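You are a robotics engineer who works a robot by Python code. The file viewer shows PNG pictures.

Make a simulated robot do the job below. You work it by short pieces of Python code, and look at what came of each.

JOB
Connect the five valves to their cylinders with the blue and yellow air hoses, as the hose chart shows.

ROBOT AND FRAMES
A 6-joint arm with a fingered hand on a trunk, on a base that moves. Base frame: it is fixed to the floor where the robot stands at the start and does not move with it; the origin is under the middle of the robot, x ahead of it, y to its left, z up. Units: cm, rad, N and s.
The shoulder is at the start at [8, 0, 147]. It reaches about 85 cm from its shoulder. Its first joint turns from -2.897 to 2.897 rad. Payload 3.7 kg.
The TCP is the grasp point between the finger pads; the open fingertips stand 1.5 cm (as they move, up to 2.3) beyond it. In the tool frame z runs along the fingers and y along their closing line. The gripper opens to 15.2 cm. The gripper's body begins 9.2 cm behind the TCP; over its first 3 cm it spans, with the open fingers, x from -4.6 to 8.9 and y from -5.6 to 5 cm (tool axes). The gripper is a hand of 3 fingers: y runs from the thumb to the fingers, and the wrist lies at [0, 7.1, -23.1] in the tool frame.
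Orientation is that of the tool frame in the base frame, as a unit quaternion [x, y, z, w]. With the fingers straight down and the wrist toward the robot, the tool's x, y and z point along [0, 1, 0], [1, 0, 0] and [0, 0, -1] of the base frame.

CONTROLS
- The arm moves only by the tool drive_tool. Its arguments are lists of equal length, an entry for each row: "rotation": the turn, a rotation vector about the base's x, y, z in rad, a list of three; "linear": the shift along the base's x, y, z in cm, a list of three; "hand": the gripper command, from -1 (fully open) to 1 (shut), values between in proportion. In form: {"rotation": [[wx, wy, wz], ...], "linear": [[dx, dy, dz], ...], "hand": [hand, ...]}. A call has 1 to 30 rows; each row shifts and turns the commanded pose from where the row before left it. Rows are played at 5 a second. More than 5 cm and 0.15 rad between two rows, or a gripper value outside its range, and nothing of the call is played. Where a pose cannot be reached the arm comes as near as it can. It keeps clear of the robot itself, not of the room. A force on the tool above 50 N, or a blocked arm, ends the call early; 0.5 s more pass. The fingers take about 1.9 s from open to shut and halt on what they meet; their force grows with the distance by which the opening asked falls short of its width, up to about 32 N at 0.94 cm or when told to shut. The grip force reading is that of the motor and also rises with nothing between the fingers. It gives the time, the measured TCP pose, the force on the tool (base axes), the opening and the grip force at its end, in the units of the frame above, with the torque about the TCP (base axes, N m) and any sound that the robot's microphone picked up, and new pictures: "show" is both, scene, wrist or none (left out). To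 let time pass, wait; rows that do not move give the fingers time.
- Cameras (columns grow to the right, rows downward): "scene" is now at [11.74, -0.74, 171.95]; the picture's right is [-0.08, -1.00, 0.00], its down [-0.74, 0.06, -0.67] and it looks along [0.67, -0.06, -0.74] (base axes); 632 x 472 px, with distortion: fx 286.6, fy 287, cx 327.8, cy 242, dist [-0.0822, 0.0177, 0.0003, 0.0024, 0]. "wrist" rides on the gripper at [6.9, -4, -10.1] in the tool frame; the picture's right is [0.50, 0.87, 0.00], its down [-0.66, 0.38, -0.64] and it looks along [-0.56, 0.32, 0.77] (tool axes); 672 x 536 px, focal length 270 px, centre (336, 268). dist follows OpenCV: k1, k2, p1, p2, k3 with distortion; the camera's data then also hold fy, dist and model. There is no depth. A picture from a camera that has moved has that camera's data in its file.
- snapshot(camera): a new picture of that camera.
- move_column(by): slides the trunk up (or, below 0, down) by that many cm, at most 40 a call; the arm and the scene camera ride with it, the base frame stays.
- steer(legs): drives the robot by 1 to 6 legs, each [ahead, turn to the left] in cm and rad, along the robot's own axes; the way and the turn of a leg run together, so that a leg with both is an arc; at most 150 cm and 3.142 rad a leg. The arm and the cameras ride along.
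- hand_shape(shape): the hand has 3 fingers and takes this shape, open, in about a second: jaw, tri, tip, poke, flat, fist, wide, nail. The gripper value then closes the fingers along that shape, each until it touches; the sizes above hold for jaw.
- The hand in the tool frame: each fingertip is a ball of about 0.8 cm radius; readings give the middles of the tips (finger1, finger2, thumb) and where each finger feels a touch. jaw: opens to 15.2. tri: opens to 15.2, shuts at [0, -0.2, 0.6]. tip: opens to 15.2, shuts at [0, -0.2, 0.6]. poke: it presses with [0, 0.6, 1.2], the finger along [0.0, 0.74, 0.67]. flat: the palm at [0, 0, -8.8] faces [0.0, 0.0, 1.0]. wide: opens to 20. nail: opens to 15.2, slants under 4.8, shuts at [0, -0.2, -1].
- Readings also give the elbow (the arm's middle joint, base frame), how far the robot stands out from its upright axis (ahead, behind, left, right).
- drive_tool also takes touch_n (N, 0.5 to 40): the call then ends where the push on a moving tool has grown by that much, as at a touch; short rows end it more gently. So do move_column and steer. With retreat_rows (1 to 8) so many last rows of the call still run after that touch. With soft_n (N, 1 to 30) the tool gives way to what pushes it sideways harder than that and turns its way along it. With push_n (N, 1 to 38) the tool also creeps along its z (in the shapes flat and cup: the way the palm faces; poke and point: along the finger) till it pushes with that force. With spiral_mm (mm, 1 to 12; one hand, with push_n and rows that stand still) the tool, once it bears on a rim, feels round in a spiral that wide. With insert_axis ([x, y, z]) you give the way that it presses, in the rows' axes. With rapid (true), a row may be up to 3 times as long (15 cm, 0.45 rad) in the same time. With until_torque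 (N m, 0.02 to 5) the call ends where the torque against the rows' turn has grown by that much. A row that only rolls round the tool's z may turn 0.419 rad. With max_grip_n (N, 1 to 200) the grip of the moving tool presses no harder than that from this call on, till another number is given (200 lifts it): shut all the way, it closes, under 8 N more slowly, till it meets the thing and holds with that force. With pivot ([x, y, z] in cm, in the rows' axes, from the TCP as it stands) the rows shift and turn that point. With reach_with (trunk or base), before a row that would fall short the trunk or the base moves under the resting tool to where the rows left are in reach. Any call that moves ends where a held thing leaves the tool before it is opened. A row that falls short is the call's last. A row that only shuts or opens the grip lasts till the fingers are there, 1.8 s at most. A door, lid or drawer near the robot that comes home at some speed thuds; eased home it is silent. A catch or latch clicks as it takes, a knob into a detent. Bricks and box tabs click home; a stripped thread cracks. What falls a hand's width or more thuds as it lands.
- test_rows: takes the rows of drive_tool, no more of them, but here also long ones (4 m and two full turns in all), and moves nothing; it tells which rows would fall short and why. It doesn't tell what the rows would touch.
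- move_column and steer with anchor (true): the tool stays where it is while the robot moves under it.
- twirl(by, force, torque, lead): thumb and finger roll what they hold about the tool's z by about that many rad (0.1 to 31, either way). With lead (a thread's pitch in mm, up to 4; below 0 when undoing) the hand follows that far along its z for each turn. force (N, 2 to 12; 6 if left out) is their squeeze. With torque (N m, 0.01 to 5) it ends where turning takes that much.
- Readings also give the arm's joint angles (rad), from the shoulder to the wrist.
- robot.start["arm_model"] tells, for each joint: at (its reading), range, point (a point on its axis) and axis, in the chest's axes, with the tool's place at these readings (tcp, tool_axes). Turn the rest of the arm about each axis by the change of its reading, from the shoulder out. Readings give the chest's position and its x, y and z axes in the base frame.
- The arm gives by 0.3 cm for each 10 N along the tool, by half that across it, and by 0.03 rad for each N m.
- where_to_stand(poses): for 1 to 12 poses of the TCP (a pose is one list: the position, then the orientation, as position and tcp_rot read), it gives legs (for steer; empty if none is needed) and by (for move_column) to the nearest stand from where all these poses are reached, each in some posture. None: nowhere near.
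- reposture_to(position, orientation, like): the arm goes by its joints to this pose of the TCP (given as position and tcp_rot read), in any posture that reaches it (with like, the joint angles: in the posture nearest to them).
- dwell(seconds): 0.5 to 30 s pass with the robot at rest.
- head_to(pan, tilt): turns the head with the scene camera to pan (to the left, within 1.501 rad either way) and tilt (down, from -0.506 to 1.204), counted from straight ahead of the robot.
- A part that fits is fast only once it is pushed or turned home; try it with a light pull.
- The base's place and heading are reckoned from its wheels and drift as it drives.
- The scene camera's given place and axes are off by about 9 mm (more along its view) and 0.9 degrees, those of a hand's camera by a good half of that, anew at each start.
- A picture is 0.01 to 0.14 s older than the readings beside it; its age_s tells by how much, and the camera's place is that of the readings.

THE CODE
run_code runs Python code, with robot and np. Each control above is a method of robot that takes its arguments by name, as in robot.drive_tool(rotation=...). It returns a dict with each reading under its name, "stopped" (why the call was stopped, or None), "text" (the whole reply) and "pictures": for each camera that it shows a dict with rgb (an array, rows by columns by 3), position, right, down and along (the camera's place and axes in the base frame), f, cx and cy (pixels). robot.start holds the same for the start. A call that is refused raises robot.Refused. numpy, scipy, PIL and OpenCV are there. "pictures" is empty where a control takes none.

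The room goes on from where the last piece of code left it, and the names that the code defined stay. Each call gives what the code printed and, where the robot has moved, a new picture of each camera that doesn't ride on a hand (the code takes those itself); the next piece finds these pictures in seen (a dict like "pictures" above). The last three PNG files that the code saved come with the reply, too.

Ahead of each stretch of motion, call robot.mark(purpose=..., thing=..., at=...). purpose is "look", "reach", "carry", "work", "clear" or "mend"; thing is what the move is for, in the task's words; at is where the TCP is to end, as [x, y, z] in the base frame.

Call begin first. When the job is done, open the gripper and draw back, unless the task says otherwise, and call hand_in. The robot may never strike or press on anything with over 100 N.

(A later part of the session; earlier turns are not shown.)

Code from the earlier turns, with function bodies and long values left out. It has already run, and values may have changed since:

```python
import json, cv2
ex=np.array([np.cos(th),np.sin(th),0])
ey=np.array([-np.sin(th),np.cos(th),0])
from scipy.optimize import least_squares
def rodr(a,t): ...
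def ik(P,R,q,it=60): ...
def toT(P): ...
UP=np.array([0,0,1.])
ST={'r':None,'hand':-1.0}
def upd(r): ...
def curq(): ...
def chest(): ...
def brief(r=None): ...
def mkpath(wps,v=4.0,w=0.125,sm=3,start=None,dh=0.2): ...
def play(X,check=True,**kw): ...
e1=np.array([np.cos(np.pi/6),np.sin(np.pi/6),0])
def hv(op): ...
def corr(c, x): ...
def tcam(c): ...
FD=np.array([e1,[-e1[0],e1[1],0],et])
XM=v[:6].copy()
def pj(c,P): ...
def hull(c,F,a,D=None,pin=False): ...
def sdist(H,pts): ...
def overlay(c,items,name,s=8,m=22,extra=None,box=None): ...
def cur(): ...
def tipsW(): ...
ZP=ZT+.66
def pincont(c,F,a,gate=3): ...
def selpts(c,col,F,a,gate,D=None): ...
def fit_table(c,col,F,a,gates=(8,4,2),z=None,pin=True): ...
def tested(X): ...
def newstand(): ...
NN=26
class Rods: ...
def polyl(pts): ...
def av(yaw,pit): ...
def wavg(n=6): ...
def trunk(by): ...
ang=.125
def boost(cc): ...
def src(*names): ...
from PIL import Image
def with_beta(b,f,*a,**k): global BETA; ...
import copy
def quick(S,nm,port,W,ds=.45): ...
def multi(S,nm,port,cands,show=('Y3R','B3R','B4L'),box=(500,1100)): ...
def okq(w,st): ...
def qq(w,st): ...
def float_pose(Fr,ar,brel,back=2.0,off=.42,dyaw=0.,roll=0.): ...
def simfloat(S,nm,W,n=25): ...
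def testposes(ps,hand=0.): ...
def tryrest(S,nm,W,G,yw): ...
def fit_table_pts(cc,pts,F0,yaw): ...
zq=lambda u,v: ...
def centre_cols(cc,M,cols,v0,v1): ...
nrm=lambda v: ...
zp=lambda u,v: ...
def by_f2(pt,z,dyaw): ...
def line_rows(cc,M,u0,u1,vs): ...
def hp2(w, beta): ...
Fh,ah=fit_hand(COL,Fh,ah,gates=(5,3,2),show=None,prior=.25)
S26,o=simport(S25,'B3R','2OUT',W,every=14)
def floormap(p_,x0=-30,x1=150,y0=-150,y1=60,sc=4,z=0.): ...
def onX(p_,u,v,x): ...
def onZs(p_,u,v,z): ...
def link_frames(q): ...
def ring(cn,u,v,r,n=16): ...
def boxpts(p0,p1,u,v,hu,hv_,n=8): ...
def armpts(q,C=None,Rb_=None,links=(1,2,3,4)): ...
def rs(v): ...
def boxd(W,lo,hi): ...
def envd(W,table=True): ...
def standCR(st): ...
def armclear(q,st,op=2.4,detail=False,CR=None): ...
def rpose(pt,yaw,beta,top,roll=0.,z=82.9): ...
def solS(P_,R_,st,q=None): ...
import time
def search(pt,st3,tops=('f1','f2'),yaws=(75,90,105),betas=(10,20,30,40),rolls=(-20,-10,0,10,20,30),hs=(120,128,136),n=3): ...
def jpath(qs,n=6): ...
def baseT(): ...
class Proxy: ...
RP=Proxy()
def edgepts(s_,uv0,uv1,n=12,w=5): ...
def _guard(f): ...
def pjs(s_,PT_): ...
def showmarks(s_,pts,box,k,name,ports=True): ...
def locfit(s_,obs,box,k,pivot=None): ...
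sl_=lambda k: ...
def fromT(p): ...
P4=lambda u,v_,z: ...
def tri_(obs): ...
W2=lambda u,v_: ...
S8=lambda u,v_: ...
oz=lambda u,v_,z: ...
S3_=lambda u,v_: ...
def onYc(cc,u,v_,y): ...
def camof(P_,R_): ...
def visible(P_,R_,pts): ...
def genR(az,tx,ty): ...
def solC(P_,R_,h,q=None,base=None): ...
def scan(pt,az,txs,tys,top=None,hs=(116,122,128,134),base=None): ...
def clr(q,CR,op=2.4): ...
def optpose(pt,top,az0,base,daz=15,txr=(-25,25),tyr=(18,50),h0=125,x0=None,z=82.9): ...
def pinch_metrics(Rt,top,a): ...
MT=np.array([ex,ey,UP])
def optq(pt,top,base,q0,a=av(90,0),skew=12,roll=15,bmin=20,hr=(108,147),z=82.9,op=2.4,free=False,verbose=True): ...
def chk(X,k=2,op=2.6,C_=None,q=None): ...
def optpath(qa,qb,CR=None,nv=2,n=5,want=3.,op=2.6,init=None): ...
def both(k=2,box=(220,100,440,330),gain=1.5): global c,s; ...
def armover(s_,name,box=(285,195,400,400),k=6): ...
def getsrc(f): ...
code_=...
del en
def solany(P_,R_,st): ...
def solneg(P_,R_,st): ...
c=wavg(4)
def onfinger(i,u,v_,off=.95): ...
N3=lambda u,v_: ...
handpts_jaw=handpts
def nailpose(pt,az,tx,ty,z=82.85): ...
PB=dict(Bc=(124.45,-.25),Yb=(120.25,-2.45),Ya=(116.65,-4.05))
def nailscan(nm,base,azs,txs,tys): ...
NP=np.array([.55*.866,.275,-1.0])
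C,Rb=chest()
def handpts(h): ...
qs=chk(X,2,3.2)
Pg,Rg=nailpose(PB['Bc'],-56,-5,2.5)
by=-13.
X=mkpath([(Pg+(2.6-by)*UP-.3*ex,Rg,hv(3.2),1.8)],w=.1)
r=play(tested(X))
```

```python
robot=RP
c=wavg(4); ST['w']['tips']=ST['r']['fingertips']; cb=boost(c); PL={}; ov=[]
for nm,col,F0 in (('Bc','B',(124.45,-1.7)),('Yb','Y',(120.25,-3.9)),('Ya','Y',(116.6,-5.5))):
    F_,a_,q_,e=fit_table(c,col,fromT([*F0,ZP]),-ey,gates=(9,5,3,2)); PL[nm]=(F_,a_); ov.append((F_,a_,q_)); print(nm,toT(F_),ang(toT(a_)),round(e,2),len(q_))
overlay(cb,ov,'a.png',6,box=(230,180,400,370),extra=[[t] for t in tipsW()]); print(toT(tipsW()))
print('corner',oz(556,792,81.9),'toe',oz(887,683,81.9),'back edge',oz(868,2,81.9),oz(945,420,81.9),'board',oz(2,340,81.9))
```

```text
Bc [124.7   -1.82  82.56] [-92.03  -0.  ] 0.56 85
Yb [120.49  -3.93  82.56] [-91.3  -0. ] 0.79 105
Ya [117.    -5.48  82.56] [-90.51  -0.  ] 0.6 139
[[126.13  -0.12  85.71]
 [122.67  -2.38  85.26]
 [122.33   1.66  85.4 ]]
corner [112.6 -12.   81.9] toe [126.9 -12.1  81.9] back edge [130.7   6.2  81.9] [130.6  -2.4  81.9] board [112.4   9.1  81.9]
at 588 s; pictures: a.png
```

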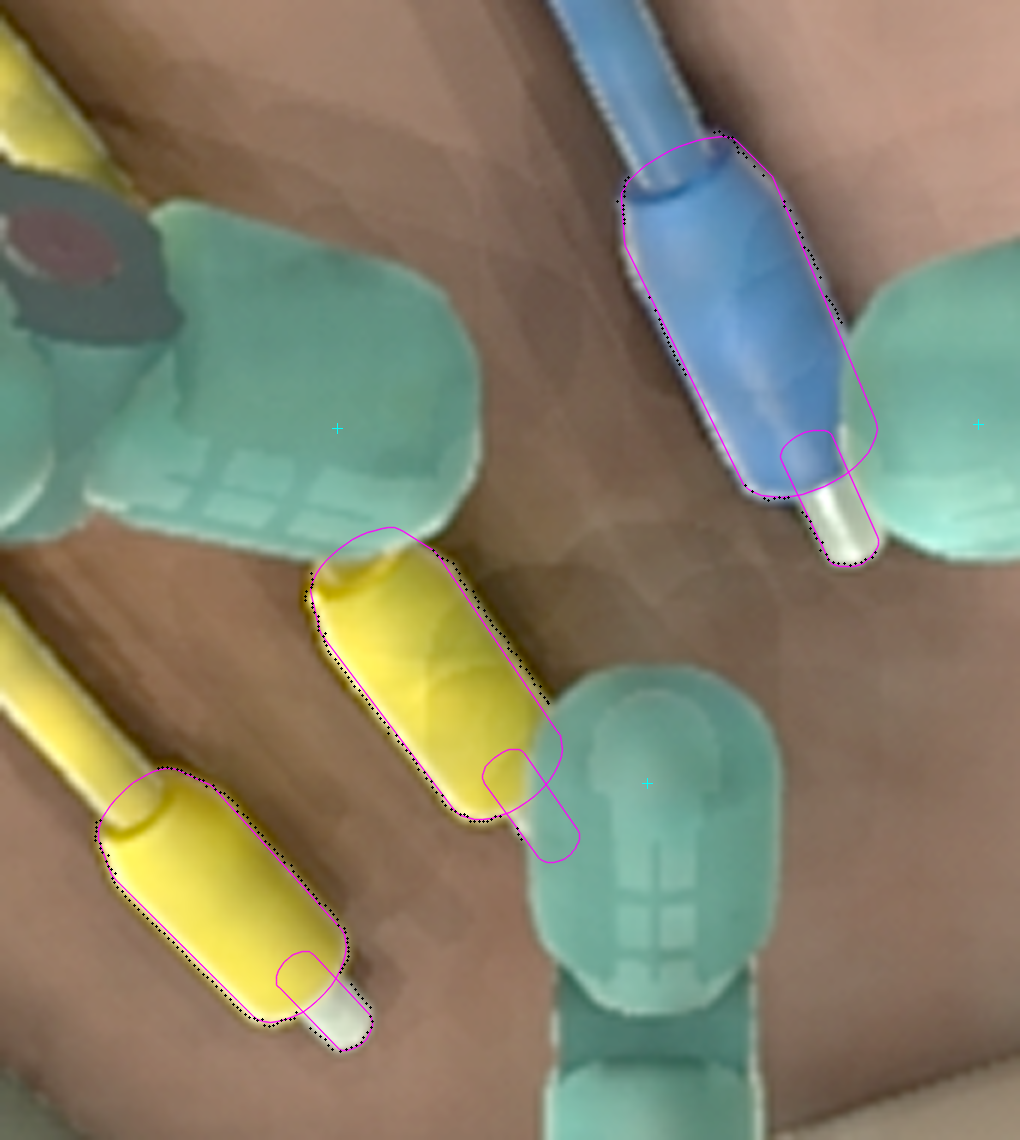

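```python
robot=RP
P,R=cur(); F_,a_=PL['Bc']; G=toT(F_-1.38*a_); print(G)
Pg,Rg=nailpose((G[0]-.12,G[1]+.05),-58,-4.3,1.5,z=83.4)
X=mkpath([(np.r_[Pg[:2],P[2]-.8],Rg,None,.7),(Pg,Rg,None,.6)],sm=1); chk(X,1,3.2)
robot.mark(purpose="reach",thing="the blue hose behind the board",at=(Pg-.5*UP).tolist())
r=play(tested(X)); brief()
r=upd(robot.drive_tool(rotation=[[0,0,0]]*6,linear=[[0,0,-.15]]*6,hand=[ST['hand']]*6,touch_n=2.5)); brief()
c=wavg(4); print(toT(tipsW())); overlay(boost(c),[PL['Bc']],'a.png',6,box=(250,190,420,340),extra=[[t] for t in tipsW()])
```

```text
[124.74  -0.45  82.56]
0 [-1.28  0.86  0.76  0.5  -1.14  2.12] 0.0 [123.8  -0.3  84.5] hand-wall 0.9
1 [-1.28  0.87  0.72  0.51 -1.11  2.13] 0.0 [124.   -0.3  83.9] hand-wall 0.6
2 [-1.27  0.88  0.68  0.51 -1.09  2.13] 0.0 [124.2  -0.4  83.4] hand-wall 0.5
3 [-1.27  0.89  0.65  0.52 -1.07  2.11] 0.0 [124.2  -0.4  82.9] hand-wall 0.5
4 [-1.27  0.89  0.62  0.53 -1.04  2.1 ] 0.0 [124.2  -0.4  82.4] hand-wall 0.5
4 [-1.27  0.89  0.62  0.53 -1.04  2.1 ] 0.0 [124.2  -0.4  82.4] hand-wall 0.5
t 589.5 stop None P [120.884, -28.58, 82.28] F [0.7, 0.01, -0.1] w 3.2 ff 0.1 q [-1.272, 0.901, 0.0, 0.592, 0.538, -1.025, 2.087] chest z 129.2
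   fingertips [[2.1, 1.2, -1.03], [-2.06, 1.11, -0.99], [-0.06, -2.41, -1.0]]
   joints allow a turn about the tool's z of [0.524, -0.175]
t 591.0 stop stopped in row 5: the force on the tool changed by as much as was asked; the commanded pose now lies on the row's line, as far along as the tool got P [120.755, -28.642, 81.87] F [-0.71, 0.59, 2.3] w 3.2 ff 0.0 q [-1.272, 0.902, 0.0, 0.574, 0.543, -1.012, 2.079] chest z 129.2
   fingertips [[2.1, 1.2, -1.03], [-2.06, 1.11, -0.99], [-0.06, -2.41, -1.0]]
   touch [None, [-2.01, 1.16, -0.22], None]
   joints allow a turn about the tool's z of [0.524, -0.175]
   stopped in row 5 the force on the tool changed by as much as was asked; the commanded pose now lies on the row's line, as far along as the tool got
[[126.42  -0.29  83.12]
 [122.86  -2.42  82.76]
 [122.69   1.63  82.88]]
at 591 s; pictures: scene, a.png
```

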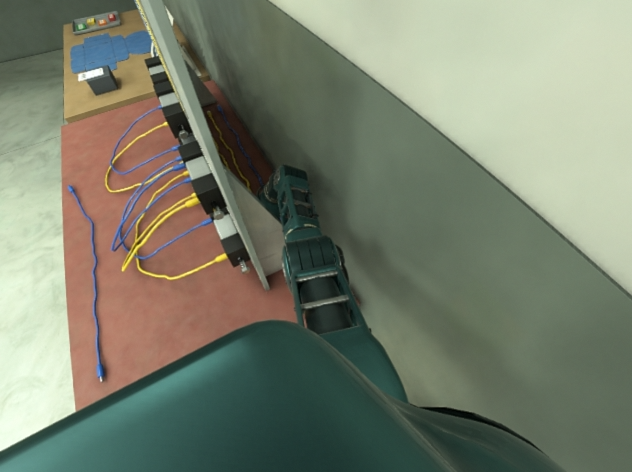

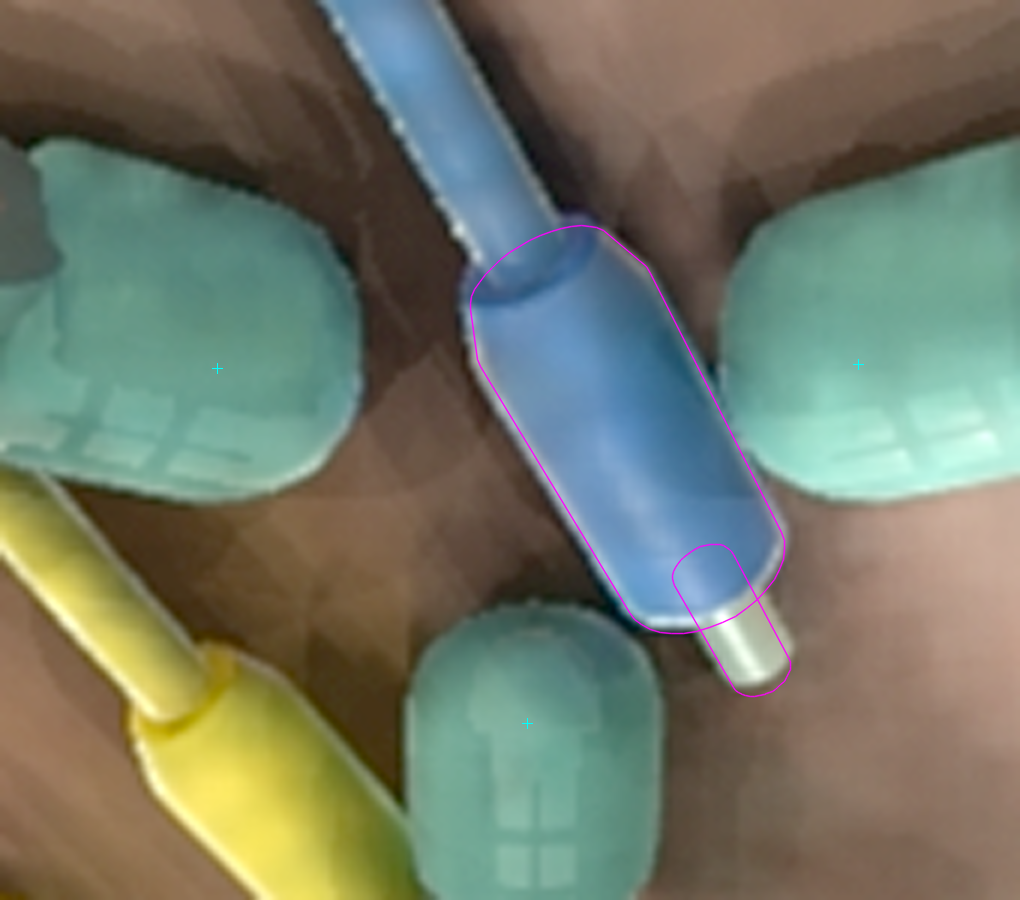

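```python
robot=RP
C,Rb=chest(); P,R=cur(); Rt=MT@R; print('now az',ang(Rt[:,1])[0].round(1),Rt[:,2]); print({k:round(float(v),1) for k,v in clr(curq(),(C,Rb),3.2).items() if v<3})
for az,tx,ty in [(-58,-3,0),(-60,-2,0),(-63,-1,0),(-63,0,0),(-66,0,0),(-66,-1,0)]:
    Pg,Rg=nailpose((124.65,-.35),az,tx,ty,z=82.8); q,e=ik(Rb.T@(Pg-C),Rb.T@Rg,curq())
    print(az,tx,ty,q.round(2),round(e,2),{k:round(float(v),1) for k,v in clr(q,(C,Rb),2.6).items() if v<2})
```

```text
now az -58.0 [ 0.07  0.03 -1.  ]
{'arm-gusset': 0.9, 'arm-wall': 1.1, 'hand-wall': 0.5}
-58 -3 0 [-1.27  0.99  0.4   0.58 -0.97  2.03] 0.0 {'arm-gusset': 1.5, 'arm-wall': 0.6, 'hand-wall': 0.4}
-60 -2 0 [-1.26  0.98  0.41  0.58 -0.96  2.07] 0.0 {'arm-gusset': 1.6, 'arm-wall': 0.4, 'hand-wall': 0.4}
-63 -1 0 [-1.26  0.96  0.44  0.57 -0.95  2.13] 0.0 {'arm-gusset': 1.6, 'arm-wall': 0.4, 'hand-wall': 0.3}
-63 0 0 [-1.25  0.98  0.4   0.6  -0.94  2.11] 0.0 {'arm-gusset': 2.0, 'arm-wall': -0.0, 'hand-wall': 0.3}
-66 0 0 [-1.26  0.95  0.47  0.56 -0.94  2.19] 0.0 {'arm-gusset': 1.6, 'arm-wall': 0.3, 'hand-wall': 0.3}
-66 -1 0 [-1.27  0.94  0.5   0.53 -0.95  2.21] 0.0 {'arm-gusset': 1.3, 'arm-wall': 0.7, 'hand-wall': 0.3}
at 591 s; pictures: none, as the robot has not moved
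```

```python
robot=RP
P,R=cur(); tp_=np.array(ST['r']['fingertips']); Rg=genR(-61,-1.3,.7); Pg=fromT([124.55,-.33,0])-Rg@NP; Pg[2]=82.76-(tp_@Rg.T)[:,2].min()
print(toT(Pg+tp_@Rg.T)); X=mkpath([(Pg,Rg,None,.3)],w=.025,sm=1); chk(X,1,3.2)
r=play(tested(X)); brief()
r=upd(robot.drive_tool(rotation=[[0,0,0]]*6,linear=[[0,0,0]]*6,hand=[ST['hand']]+[1.]*5,push_n=3,max_grip_n=5)); ST['hand']=1.; brief()
c=wavg(4); print(toT(tipsW())); overlay(boost(c),[PL['Bc']],'a.png',6,box=(250,190,420,340),extra=[[t] for t in tipsW()])
```

```text
[[126.42  -0.35  82.91]
 [122.74  -2.29  82.76]
 [122.78   1.76  82.82]]
0 [-1.27  0.9   0.59  0.54 -1.02  2.08] 0.0 [124.1  -0.4  81.9] hand-wall 0.5
1 [-1.27  0.91  0.55  0.55 -1.01  2.09] 0.0 [124.1  -0.3  81.9] hand-wall 0.4
2 [-1.26  0.93  0.52  0.56 -0.99  2.1 ] 0.0 [124.   -0.3  81.9] hand-wall 0.4
3 [-1.26  0.95  0.48  0.58 -0.97  2.1 ] 0.0 [124.   -0.3  81.8] hand-wall 0.3
3 [-1.26  0.95  0.48  0.58 -0.97  2.1 ] 0.0 [124.   -0.3  81.8] hand-wall 0.3
t 592.0 stop None P [120.785, -28.651, 81.82] F [-0.4, -0.21, 3.9] w 3.16 ff 0.0 q [-1.258, 0.967, 0.0, 0.431, 0.592, -0.955, 2.08] chest z 129.33
   fingertips [[2.1, 1.2, -1.03], [-2.06, 1.11, -0.99], [-0.06, -2.41, -1.0]]
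   touch [None, [-2.0, 0.96, -0.21], None]
   joints allow a turn about the tool's z of [0.524, 0.0]
t 594.4 stop None P [120.795, -28.641, 81.7] F [-0.18, -1.7, 2.5] w 1.92 ff 5.0 q [-1.258, 0.962, 0.0, 0.438, 0.592, -0.956, 2.079] chest z 129.33
   mean force [-0.23, -0.43, 2.3]
   fingertips [[1.48, 0.9, -1.02], [-1.36, 0.78, -1.1], [0.01, -1.7, -1.12]]
   touch [[1.12, 0.65, -0.85], [-0.97, 0.85, -0.82], [0.45, -1.19, -0.95]]
   joints allow a turn about the tool's z of [0.524, 0.0]
[[125.86  -0.45  82.79]
 [123.32  -1.73  82.81]
 [123.31   1.11  82.86]]
at 594 s; pictures: scene, a.png
```

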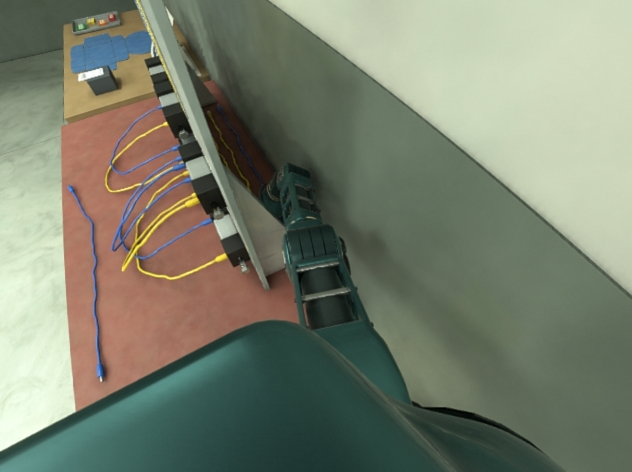

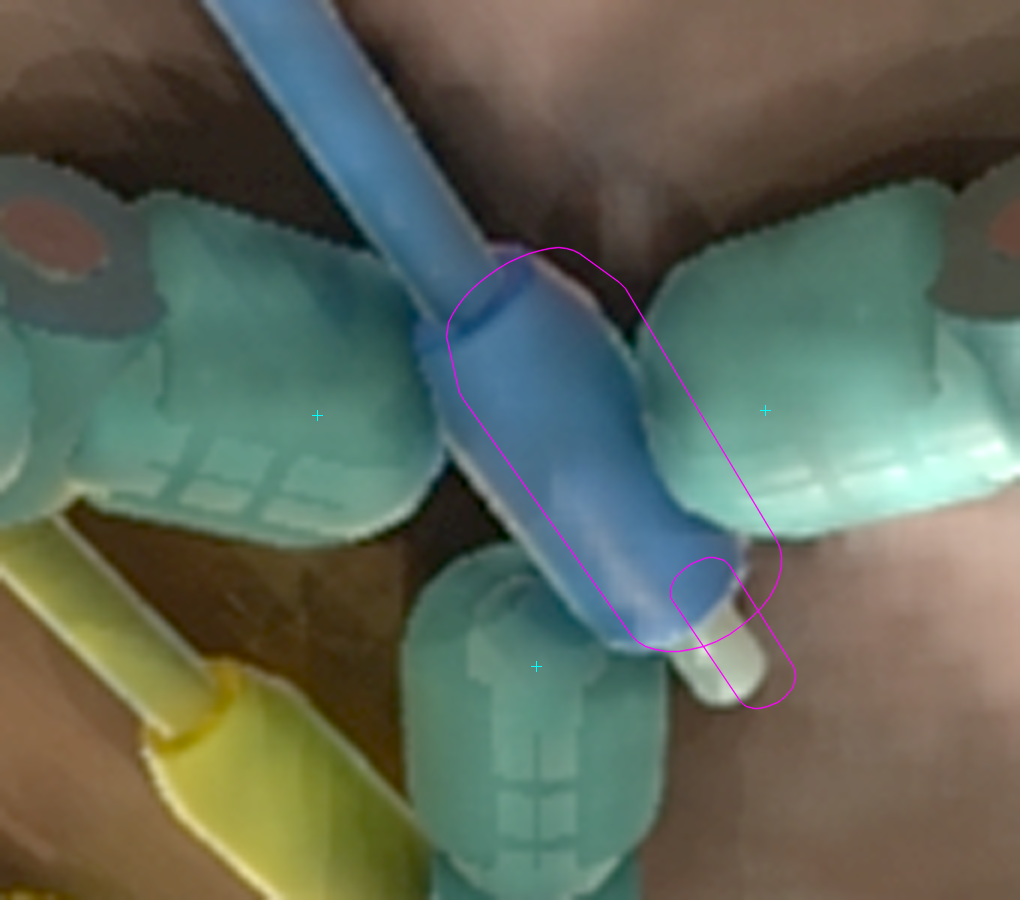

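```python
robot=RP; COL='B'
def fit_cross(name='a.png',F0=None,a0=None):
    global Fh,ah
    cam=corr(tcam(ST['w']),XM); t=np.array(ST['r']['fingertips']); F_=Fh if F0 is None else F0; a_=ah if a0 is None else a0
    u=np.cross(a_,e1); u/=np.linalg.norm(u); w_=np.cross(a_,u); un=lambda v:(v[:3],nrm(a_+v[3]*u+v[4]*w_)); v=np.r_[F_,0,0]
    for g in (6,4,3,2):
        q=selpts(cam,COL,*un(v),g); qp=pincont(cam,*un(v),min(g,3))
        def rs(v):
            F1,a1=un(v); d=np.linalg.norm(np.cross(t-F1,a1),axis=1)
            return np.r_[sdist(hull(cam,F1,a1)[1],q)*.6,sdist(hull(cam,F1,a1,pin=True)[1],qp)*.8,(d-1.28)/.07,(F1-F_)/.6,v[3:]/.3]
        v=least_squares(rs,v,loss='soft_l1',f_scale=.7).x
    Fh,ah=un(v); rel=Fh+((t-Fh)@ah)[:,None]*ah-t; dn=np.cross(e1,ah); dn*=np.sign(dn[2]+1e-9); tc=ST['r'].get('touch',[None]*3)
    print('F',Fh,'a',ah,'pitch in hand',np.degrees(np.arcsin(-ah[2])).round(1),'axis below tips',(rel@dn).round(2),'back',((Fh-t)@ah).round(2),'touch dz',[None if k is None else round(k[2]-t_[2],2) for k,t_ in zip(tc,t)],len(q),len(qp))
    overlay(boost(cam),[(Fh,ah,np.r_[q,qp])],name,6,box=(250,190,420,340),extra=[[k] for k in t])
P,R=cur(); fit_cross('b.png',R.T@(PL['Bc'][0]-.15*ex-P),R.T@PL['Bc'][1])
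robot.mark(purpose="carry",thing="the blue hose out from behind the board",at=fromT([56,-28,80]).tolist())
X=mkpath([(P+2.4*UP-.25*ex,R,None,.8),(P+8*UP-.6*ex,R,None,1.4)],sm=1,start=(P-.1*UP,R))
r=play(tested(X)); brief(); c=wavg(3); fit_cross()
```

```text
F [-0.25  1.23 -0.91] a [-0.5   0.86  0.02] pitch in hand -1.4 axis below tips [0.08 0.19 0.14] back [ 1.16 -0.17  2.66] touch dz [np.float64(0.17), np.float64(0.28), np.float64(0.17)] 35 32
t 596.5 stop None P [120.083, -28.511, 89.73] F [0.6, 0.01, 0.1] w 1.89 ff 5.4 q [-1.271, 0.888, 0.0, 0.904, 0.489, -1.288, 2.313] chest z 129.39
   fingertips [[1.61, 0.85, -0.97], [-1.36, 0.78, -1.1], [0.01, -1.7, -1.12]]
   touch [[1.0, 0.66, -0.95], [-0.84, 0.93, -0.88], [0.37, -1.18, -0.88]]
   joints allow a turn about the tool's z of [0.524, -0.524]
F [-0.12  1.15 -1.02] a [-0.49  0.87  0.03] pitch in hand -1.9 axis below tips [-0.09  0.09  0.01] back [ 1.11 -0.28  2.55] touch dz [np.float64(0.02), np.float64(0.22), np.float64(0.24)] 40 32
at 596 s; pictures: scene, b.png, a.png
```

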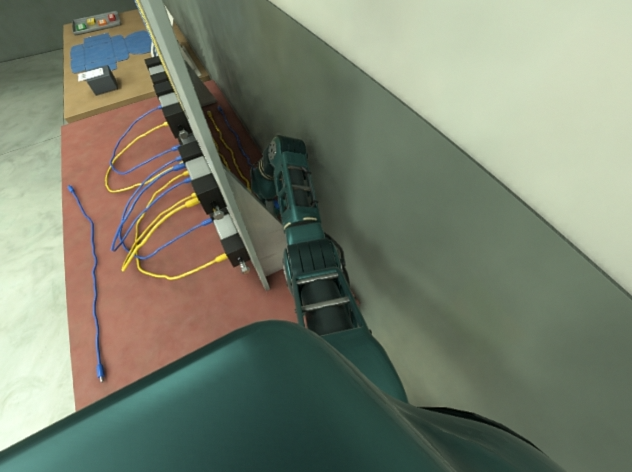

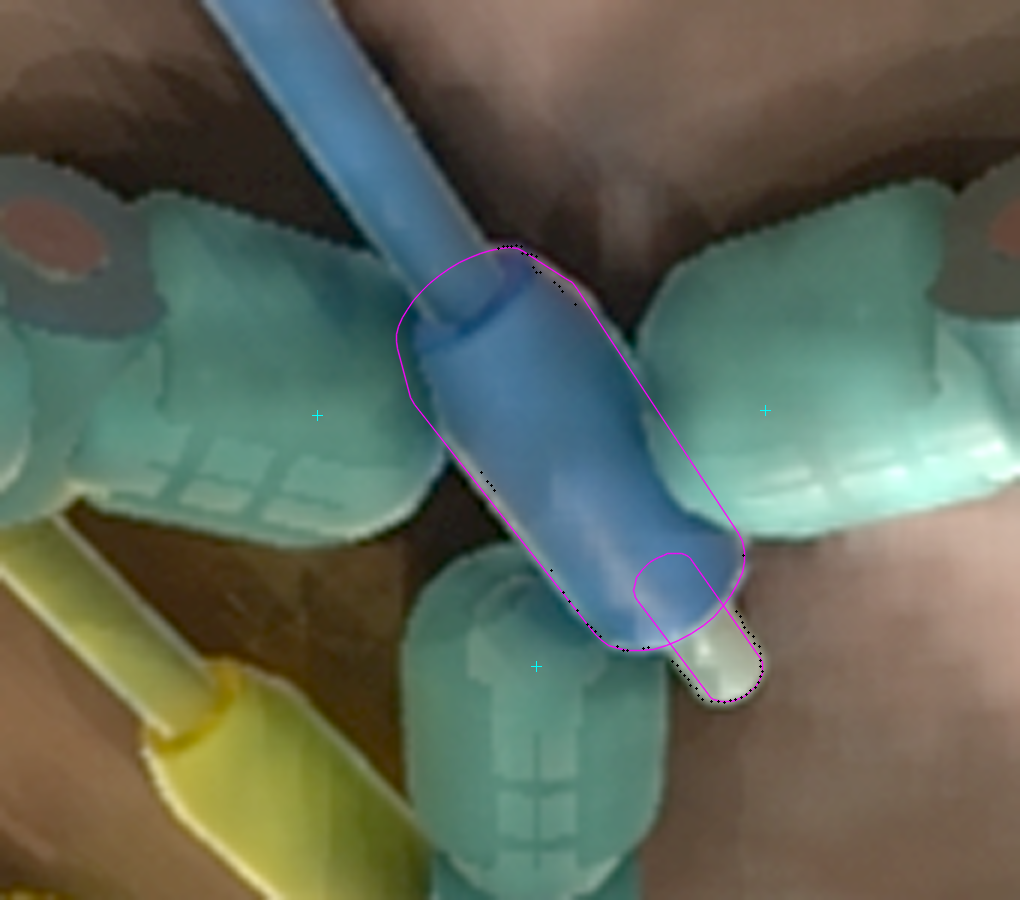

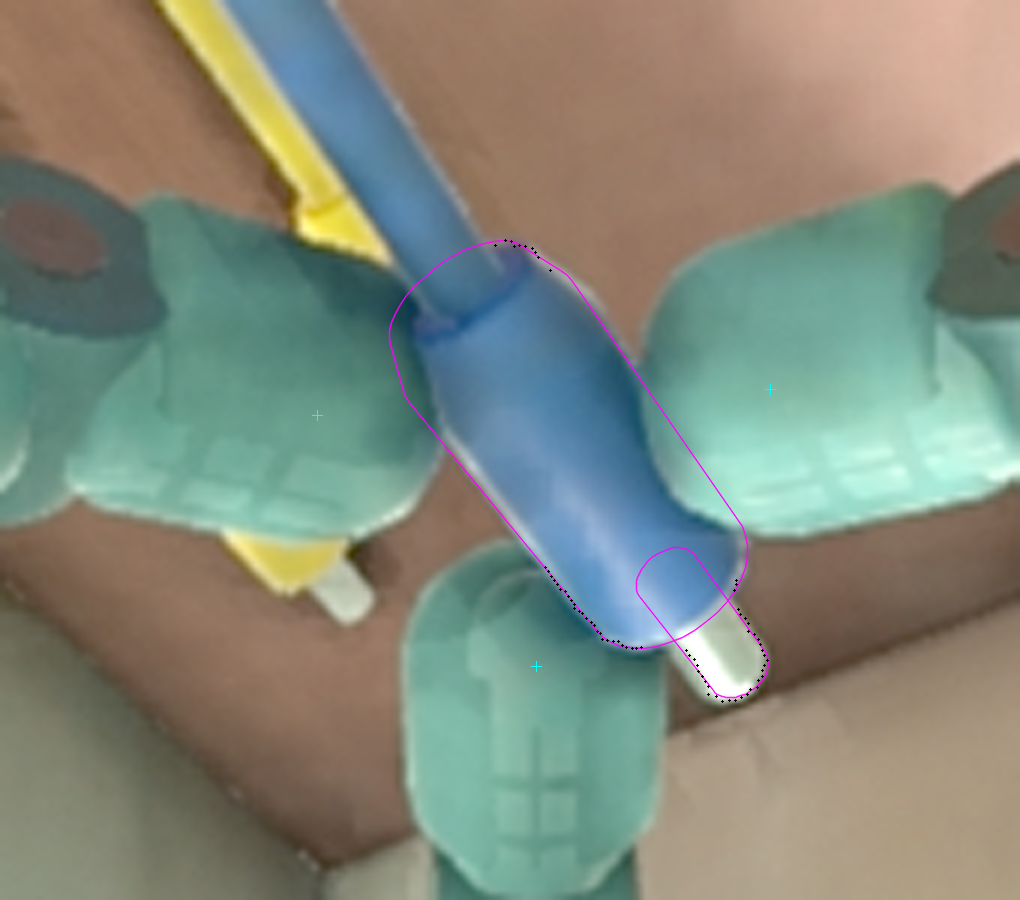

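```python
robot=RP
for pit in (0,-20,20):
    S_=Rods(dict(B5=polyl([(30,0,150),(24,0,149),(19,0,143),(18,0,130),(18,0,85)]))); S_.clamp('B5L',np.array([30,0,150.]),av(0,pit))
    for i in range(200): S_.step()
    print(pit,(S_.x[[4,8,12,18,25]]-(S_.x[0]-1.2*av(0,pit))).round(1).tolist(),S_.load('B5L').round(0))
def npose(G,hd,pit=0,roll=0):
    "hand pose that puts the sleeve's middle at G with the pin along heading hd, pitch pit"
    a_=av(hd,pit); u=UP-a_*a_[2]; u/=np.linalg.norm(u); u=rodr(a_,np.radians(roll))@u
    a0=np.array([-.5,.866,0]); u0=np.array([0,0,-1.]); Rt=np.array([a_,u,np.cross(a_,u)]).T@np.array([a0,u0,np.cross(a0,u0)])
    R_=MT.T@Rt; return fromT(G)-R_@NP,R_
C,Rb=chest(); q=curq()
for G,hd,pit,ro,h in [((123.5,-1,110),-90,0,0,129.4),((123.5,-3,120),-90,0,0,129.4),((123.5,-6,128),-90,-8,0,129.4),((123.5,-6,146),-90,-8,0,147.4),((123.5,-10,152),-90,-15,0,147.4),((123.5,-20,154),-95,-20,0,147.4),((122,-30,154),-80,-20,0,147.4),((115,-30,154),-40,0,-20,147.4),((115,-30,154),-40,0,20,147.4),((110,-28,154),0,0,-25,147.4),((110,-28,154),0,0,25,147.4)]:
    P_,R_=npose(G,hd,pit,ro); C_=C.copy(); C_[2]=h; q_,e=ik(Rb.T@(P_-C_),Rb.T@R_,q); q=q_ if e<.1 else q
    print(G,hd,pit,ro,q_.round(2),round(e,1),toT(R_[:,2]),{k:round(float(v),1) for k,v in clr(q_,(C_,Rb),2).items() if v<3})
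```

```text
0 [[-8.2, 0.0, -5.0], [-11.1, 0.0, -16.1], [-11.8, 0.0, -27.5], [-12.1, 0.0, -44.7], [-12.2, 0.0, -64.8]] [ -0.   0. -83. 747.   0.]
-20 [[-8.8, 0.0, -2.9], [-12.4, 0.0, -13.7], [-13.3, 0.0, -25.1], [-13.7, 0.0, -42.3], [-13.8, 0.0, -62.4]] [ 29.   0. -78. 848.   0.]
20 [[-7.0, 0.0, -7.0], [-9.2, 0.0, -18.2], [-9.8, 0.0, -29.7], [-10.0, 0.0, -46.9], [-10.1, 0.0, -66.9]] [-29.   0. -78. 616.   0.]
(123.5, -1, 110) -90 0 0 [-1.27  1.13  1.14  0.5  -1.73  2.54] 0.0 [ 0.  0. -1.] {'arm-wall': 1.1, 'hand-wall': 1.5}
(123.5, -3, 120) -90 0 0 [-1.25  1.3   1.18  0.53 -1.92  2.63] 0.0 [ 0.  0. -1.] {'arm-wall': 1.2, 'hand-wall': 1.5}
(123.5, -6, 128) -90 -8 0 [-1.22  1.37  1.4   0.63 -2.01  2.75] 0.9 [-0.    0.14 -0.99] {'arm-wall': 1.2, 'hand-wall': 1.6}
(123.5, -6, 146) -90 -8 0 [-1.22  1.37  1.4   0.63 -2.01  2.75] 0.9 [-0.    0.14 -0.99] {'arm-wall': 1.2, 'hand-wall': 1.6}
(123.5, -10, 152) -90 -15 0 [-1.16  1.44  1.59  0.76 -2.01  2.88] 3.7 [-0.    0.26 -0.97] {'arm-wall': 1.1, 'hand-wall': 2.0}
(123.5, -20, 154) -95 -20 0 [-1.04  1.49  2.03  1.   -2.01  3.  ] 12.6 [ 0.03  0.34 -0.94] {'arm-wall': -2.0}
(122, -30, 154) -80 -20 0 [-0.8   1.56  2.21  1.69 -2.01  3.  ] 15.4 [-0.06  0.34 -0.94] {'arm-wall': -8.5}
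(115, -30, 154) -40 0 -20 [-1.11  1.52  1.7   2.1  -2.01  3.  ] 14.2 [-0.22 -0.26 -0.94] {'arm-wall': 0.2}
(115, -30, 154) -40 0 20 [-1.23  1.7   2.18  2.08 -2.01  3.  ] 19.7 [ 0.22  0.26 -0.94] {}
(110, -28, 154) 0 0 -25 [-1.4   1.55  1.37  2.37 -2.01  3.  ] 13.9 [-0.   -0.42 -0.91] {}
(110, -28, 154) 0 0 25 [-1.31  1.59  2.04  2.28 -2.01  3.  ] 10.2 [ 0.    0.42 -0.91] {}
at 596 s; pictures: none, as the robot has not moved
```

```python
robot=RP
def obst(W):
    D_=envd(W,False); return np.minimum(np.minimum(D_['board'],D_['gusset']),D_['wall'])
code_=getsrc(Rods.en) if False else code_
code2=code_.replace("    if pin is not None:","""    if getattr(S,'env',False):
        for w_ in (0.,.33,.67):
            Q=x[S.e]*(1-w_)+x[S.e+1]*w_; k=np.flatnonzero(Q[:,0]>110); d0=obst(Q[k]) if len(k) else np.zeros(0); m=d0<S.rad[k]+.1; k=k[m]
            if len(k):
                pe=S.rad[k]+.1-d0[m]; nn=np.stack([obst(Q[k]+.02*e_)-d0[m] for e_ in np.eye(3)],1)/.02; E+=.5*KC*(pe**2).sum()
                ix=np.c_[S.e[k],S.e[k]+1]; ww=np.tile([1-w_,w_],(len(k),1)); np.add.at(g,ix,-KC*pe[:,None,None]*ww[:,:,None]*nn[:,None]); add(ix,ww,KC*nn[:,:,None]*nn[:,None])
    if pin is not None:""")
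exec(code2); Rods.en=en; del en
def simdrag(S,nm,wps,ds=.5,snaps=None,rel=False):
    F_,a_=S.pose(nm); w0=np.r_[F_-1.2*a_,ang(a_)]; W=np.array([w0]+[list(w) for w in wps],float); W[0,3]+=360*np.round((W[1,3]-W[0,3])/360)
    d=np.diff(W,axis=0); s_=np.r_[0,np.cumsum(np.maximum(np.linalg.norm(d[:,:3],axis=1),np.linalg.norm(d[:,3:],axis=1)*.2)+1e-6)]
    t=np.linspace(0,s_[-1],int(s_[-1]/ds)+2)[1:]; Wi=np.array([np.interp(t,s_,W[:,i]) for i in range(5)]).T; sn=[]; ld=[]
    for i,w in enumerate(Wi):
        a_=av(*w[3:]); S.clamp(nm,w[:3]+1.2*a_,a_); S.step(); ld.append(S.load(nm))
        if i%20==0: sn.append(S.x.copy())
    if rel:
        sn.append(S.x.copy()); S.unclamp(nm)
        for i in range(70): S.step()
    sn.append(S.x.copy()); print('max load',np.abs(ld).max(0).round(0)); return sn
def drawside(sn,name=None,x0=35,x1=135,y0=-50,y1=45,k=8):
    im=np.full(((x1-x0)*k,(y1-y0)*k,3),235,np.uint8); f=lambda p_:(int((y1-p_[1])*k),int((x1-p_[0])*k))
    cv2.rectangle(im,f((61.5,-33.3)),f((130.6,95)),(215,170,160),-1); cv2.rectangle(im,f((111.3,-18.7)),f((112.4,81)),(60,60,60),-1); cv2.rectangle(im,f((112.4,-14.5)),f((127,-12.3)),(120,120,120),-1)
    for nm_ in S26.names:
        h=S26.names.index(nm_); cv2.polylines(im,[np.array([f(p_) for p_ in S26.x[h*NN:(h+1)*NN]])],False,(170,140,130),2)
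    for j,x_ in enumerate(sn):
        for h in range(len(x_)//NN):
            xs=x_[h*NN:(h+1)*NN]; last=j==len(sn)-1
            for i in range(NN-1): cv2.line(im,f(xs[i]),f(xs[i+1]),((0,0,255) if last else (0,130,0)) if 81.8<xs[i,2]<84 else ((255,0,0) if xs[i,2]<81.8 else (150,200,150)),3 if last else 1)
    if name: Image.fromarray(im).save(name)
    return im
SB0=Rods(dict(B5=polyl([(124.3,-1.7,90.7),(124.4,4,90.3),(124.8,14,86.5),(125.2,25,82.6),(126,45),(126.5,68.6)]))); SB0.env=True; SB0.clamp('B5L',np.array([124.3,-1.7,90.7]),av(-90,0))
for i in range(20): SB0.step()
t0=time.time(); S_=copy.deepcopy(SB0)
sn=simdrag(S_,'B5L',[(123.5,-2,110,-90,0),(124,-28,113,-110,-10),(122,-32,112,-135,-5),(80,-34,112,-135,-5),(66,-31,105,-135,-5),(54,-31,86,-135,0),(53,-31,80,-140,-15)],rel=True); drawside(sn,'a.png'); print(S_.pose('B5L')[0],ang(S_.pose('B5L')[1]),S_.x[-1],time.time()-t0)
```

```text
max load [222. 103.  72. 572. 416.]
[ 50.82 -27.95  79.3 ] [-169.51  -16.54] [121.11 -18.33  82.56] 9.701498985290527
at 596 s; pictures: a.png
```

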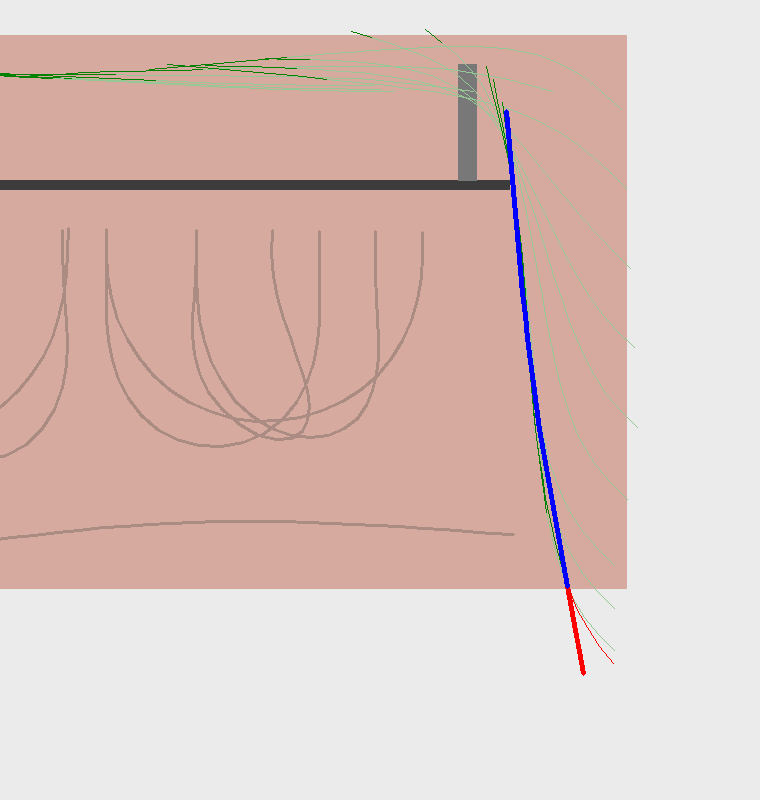

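```python
robot=RP
C,Rb=chest()
def qof(P_,R_,q=None,C_=None):
    C0,Rb_=chest(); q_,e=ik(Rb_.T@(P_-(C0 if C_ is None else C_)),Rb_.T@R_,curq() if q is None else q); assert e<.05,(q_,e); return q_
q=curq()
for G,hd,pit,ro in [((123.3,-1,110),-90,0,0),((124,-10,114),-88,-6,0),((124,-17,113),-88,-12,0),((123,-24,112),-95,-12,0),((120,-30,110),-115,-12,0),((120,-30,110),-125,-12,0),((120,-30,108),-125,-8,0),((120,-30,110),-125,-12,10),((120,-30,110),-125,-12,-10)]:
    P_,R_=npose(G,hd,pit,ro); q_,e=ik(Rb.T@(P_-C),Rb.T@R_,q); q=q_ if e<.1 else q
    print(G,hd,pit,ro,q_.round(2),round(e,1),toT(R_[:,2]),{k:round(float(v),1) for k,v in clr(q_,(C,Rb),2).items() if v<4})
```

```text
(123.3, -1, 110) -90 0 0 [-1.27  1.12  1.15  0.5  -1.73  2.54] 0.0 [ 0.  0. -1.] {'arm-wall': 1.3, 'hand-wall': 1.7}
(124, -10, 114) -88 -6 0 [-1.17  0.97  1.74  0.67 -2.01  2.69] 1.0 [-0.    0.1  -0.99] {'arm-wall': 0.4, 'hand-wall': 1.0}
(124, -17, 113) -88 -12 0 [-1.07  0.82  2.12  0.84 -2.01  2.81] 3.8 [-0.01  0.21 -0.98] {'arm-wall': 0.2, 'hand-wall': 1.4}
(123, -24, 112) -95 -12 0 [-1.01  0.75  2.44  0.92 -2.01  3.  ] 8.8 [ 0.02  0.21 -0.98] {'arm-wall': 1.1, 'hand-wall': 3.2}
(120, -30, 110) -115 -12 0 [-1.16  0.66  2.57  0.47 -2.01  3.  ] 13.9 [ 0.09  0.19 -0.98] {'hand-wall': 3.0}
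(120, -30, 110) -125 -12 0 [-1.26  0.66  2.57  0.15 -2.01  3.  ] 14.5 [ 0.12  0.17 -0.98] {'hand-wall': 1.9}
(120, -30, 108) -125 -8 0 [-1.24  0.61  2.57  0.18 -2.01  3.  ] 13.8 [ 0.08  0.11 -0.99] {'hand-wall': 1.7}
(120, -30, 110) -125 -12 10 [-1.46  0.71  2.57 -0.36 -2.01  2.64] 16.4 [ 0.26  0.07 -0.96] {'hand-board': 3.6, 'hand-wall': 3.7}
(120, -30, 110) -125 -12 -10 [-1.08  0.58  2.57  0.49 -2.01  3.  ] 11.2 [-0.02  0.27 -0.96] {'hand-wall': 0.4}
at 596 s; pictures: none, as the robot has not moved
```

```python
robot=RP
C_=C+17.5*UP; q=curq()
for G,hd,pit,ro in [((123.3,-1,126),-90,0,0),((123.5,-10,126),-90,-6,0),((123.5,-17,121),-92,-10,0),((122.5,-24,116),-100,-12,0),((120,-30,112),-115,-12,0),((120,-30,112),-120,-12,0),((120,-30,110),-125,-12,0),((120,-30,108),-125,-8,0),((120,-30,110),-125,-12,10),((120,-30,110),-135,-12,10),((120,-30,110),-135,-20,15)]:
    P_,R_=npose(G,hd,pit,ro); q_,e=ik(Rb.T@(P_-C_),Rb.T@R_,q); q=q_ if e<.1 else q
    print(G,hd,pit,ro,q_.round(2),round(e,1),toT(R_[:,2]),{k:round(float(v),1) for k,v in clr(q_,(C_,Rb),2).items() if v<4})
```

```text
(123.3, -1, 126) -90 0 0 [-1.27  1.1   1.15  0.5  -1.71  2.53] 0.0 [ 0.  0. -1.] {'arm-wall': 1.3, 'hand-wall': 1.7}
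(123.5, -10, 126) -90 -6 0 [-1.19  0.83  1.77  0.61 -1.95  2.65] 0.0 [-0.    0.1  -0.99] {'arm-wall': 1.2, 'hand-wall': 1.5}
(123.5, -17, 121) -92 -10 0 [-1.11  0.56  2.12  0.66 -1.95  2.65] 0.0 [ 0.01  0.17 -0.98] {'arm-wall': 1.6, 'hand-wall': 1.5}
(122.5, -24, 116) -100 -12 0 [-1.07  0.26  2.39  0.59 -1.87  2.66] 0.0 [ 0.04  0.2  -0.98] {'hand-wall': 2.5}
(120, -30, 112) -115 -12 0 [-1.16 -0.03  2.57  0.31 -1.69  2.78] 0.3 [ 0.09  0.19 -0.98] {'hand-wall': 4.0}
(120, -30, 112) -120 -12 0 [-1.21 -0.04  2.57  0.2  -1.67  2.86] 0.5 [ 0.1   0.18 -0.98] {'hand-wall': 3.7}
(120, -30, 110) -125 -12 0 [-1.26 -0.09  2.53  0.1  -1.56  2.92] 0.0 [ 0.12  0.17 -0.98] {'hand-wall': 3.6}
(120, -30, 108) -125 -8 0 [-1.24 -0.09  2.46  0.13 -1.56  2.93] 0.0 [ 0.08  0.11 -0.99] {'hand-wall': 3.1}
(120, -30, 110) -125 -12 10 [-1.43 -0.05  2.5  -0.16 -1.63  2.94] 0.0 [ 0.26  0.07 -0.96] {}
(120, -30, 110) -135 -12 10 [-1.5  -0.02  2.46 -0.34 -1.67  3.  ] 1.9 [ 0.27  0.02 -0.96] {}
(120, -30, 110) -135 -20 15 [-1.65 -0.07  2.43 -0.57 -1.56  3.  ] 3.0 [ 0.42  0.05 -0.91] {}
at 596 s; pictures: none, as the robot has not moved
```

```python
robot=RP
X=mkpath([(*npose((123.3,-1.2,108.5),-90,0,0),None,2.6)],w=.1); chk(X,3,2.)
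r=play(tested(X)); brief(); assert not r['stopped']
trunk(17.5); c=wavg(3); fit_cross('c.png'); both(gain=1.3,box=(180,60,440,330))
```

```text
0 [-1.27  0.88  0.91  0.49 -1.29  2.31] 0.0 [123.4  -0.3  89.7] arm-wall 1.0
3 [-1.27  0.91  1.04  0.48 -1.44  2.39] 0.0 [123.2  -0.6  94.8] arm-wall 1.1
6 [-1.27  1.    1.15  0.48 -1.62  2.48] 0.0 [122.9  -1.  102.4] arm-wall 1.3
9 [-1.27  1.09  1.17  0.5  -1.72  2.53] 0.0 [122.8  -1.2 107.5] arm-wall 1.3
9 [-1.27  1.09  1.17  0.5  -1.72  2.53] 0.0 [122.8  -1.2 107.5] arm-wall 1.3
t 598.8 stop None P [119.242, -29.123, 107.44] F [-0.19, -0.6, -0.4] w 1.87 ff 5.1 q [-1.269, 1.094, 0.0, 1.161, 0.494, -1.717, 2.529] chest z 129.39
   fingertips [[1.61, 0.85, -0.97], [-1.36, 0.78, -1.1], [0.01, -1.7, -1.12]]
   touch [[1.0, 0.57, -0.9], [-0.85, 0.96, -0.94], [0.59, -1.13, -1.02]]
   joints allow a turn about the tool's z of [0.524, -0.873]
t 601.6 stop None P [119.221, -29.054, 124.97] F [0.01, -0.6, -0.5] w 1.82 ff 5.2 q [-1.271, 1.098, 0.0, 1.159, 0.494, -1.719, 2.531] chest z 146.65
   fingertips [[1.48, 0.92, -1.0], [-1.36, 0.78, -1.1], [0.01, -1.7, -1.12]]
   touch [[0.87, 0.67, -0.94], [-0.8, 0.95, -0.9], [0.48, -1.15, -0.9]]
F [-0.35  1.29 -0.72] a [-0.51  0.86 -0.01] pitch in hand 0.4 axis below tips [0.29 0.38 0.42] back [ 1.24 -0.08  2.75] touch dz [np.float64(0.06), np.float64(0.2), np.float64(0.22)] 84 24
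at 602 s; pictures: scene, c.png, a.png, b.png
```

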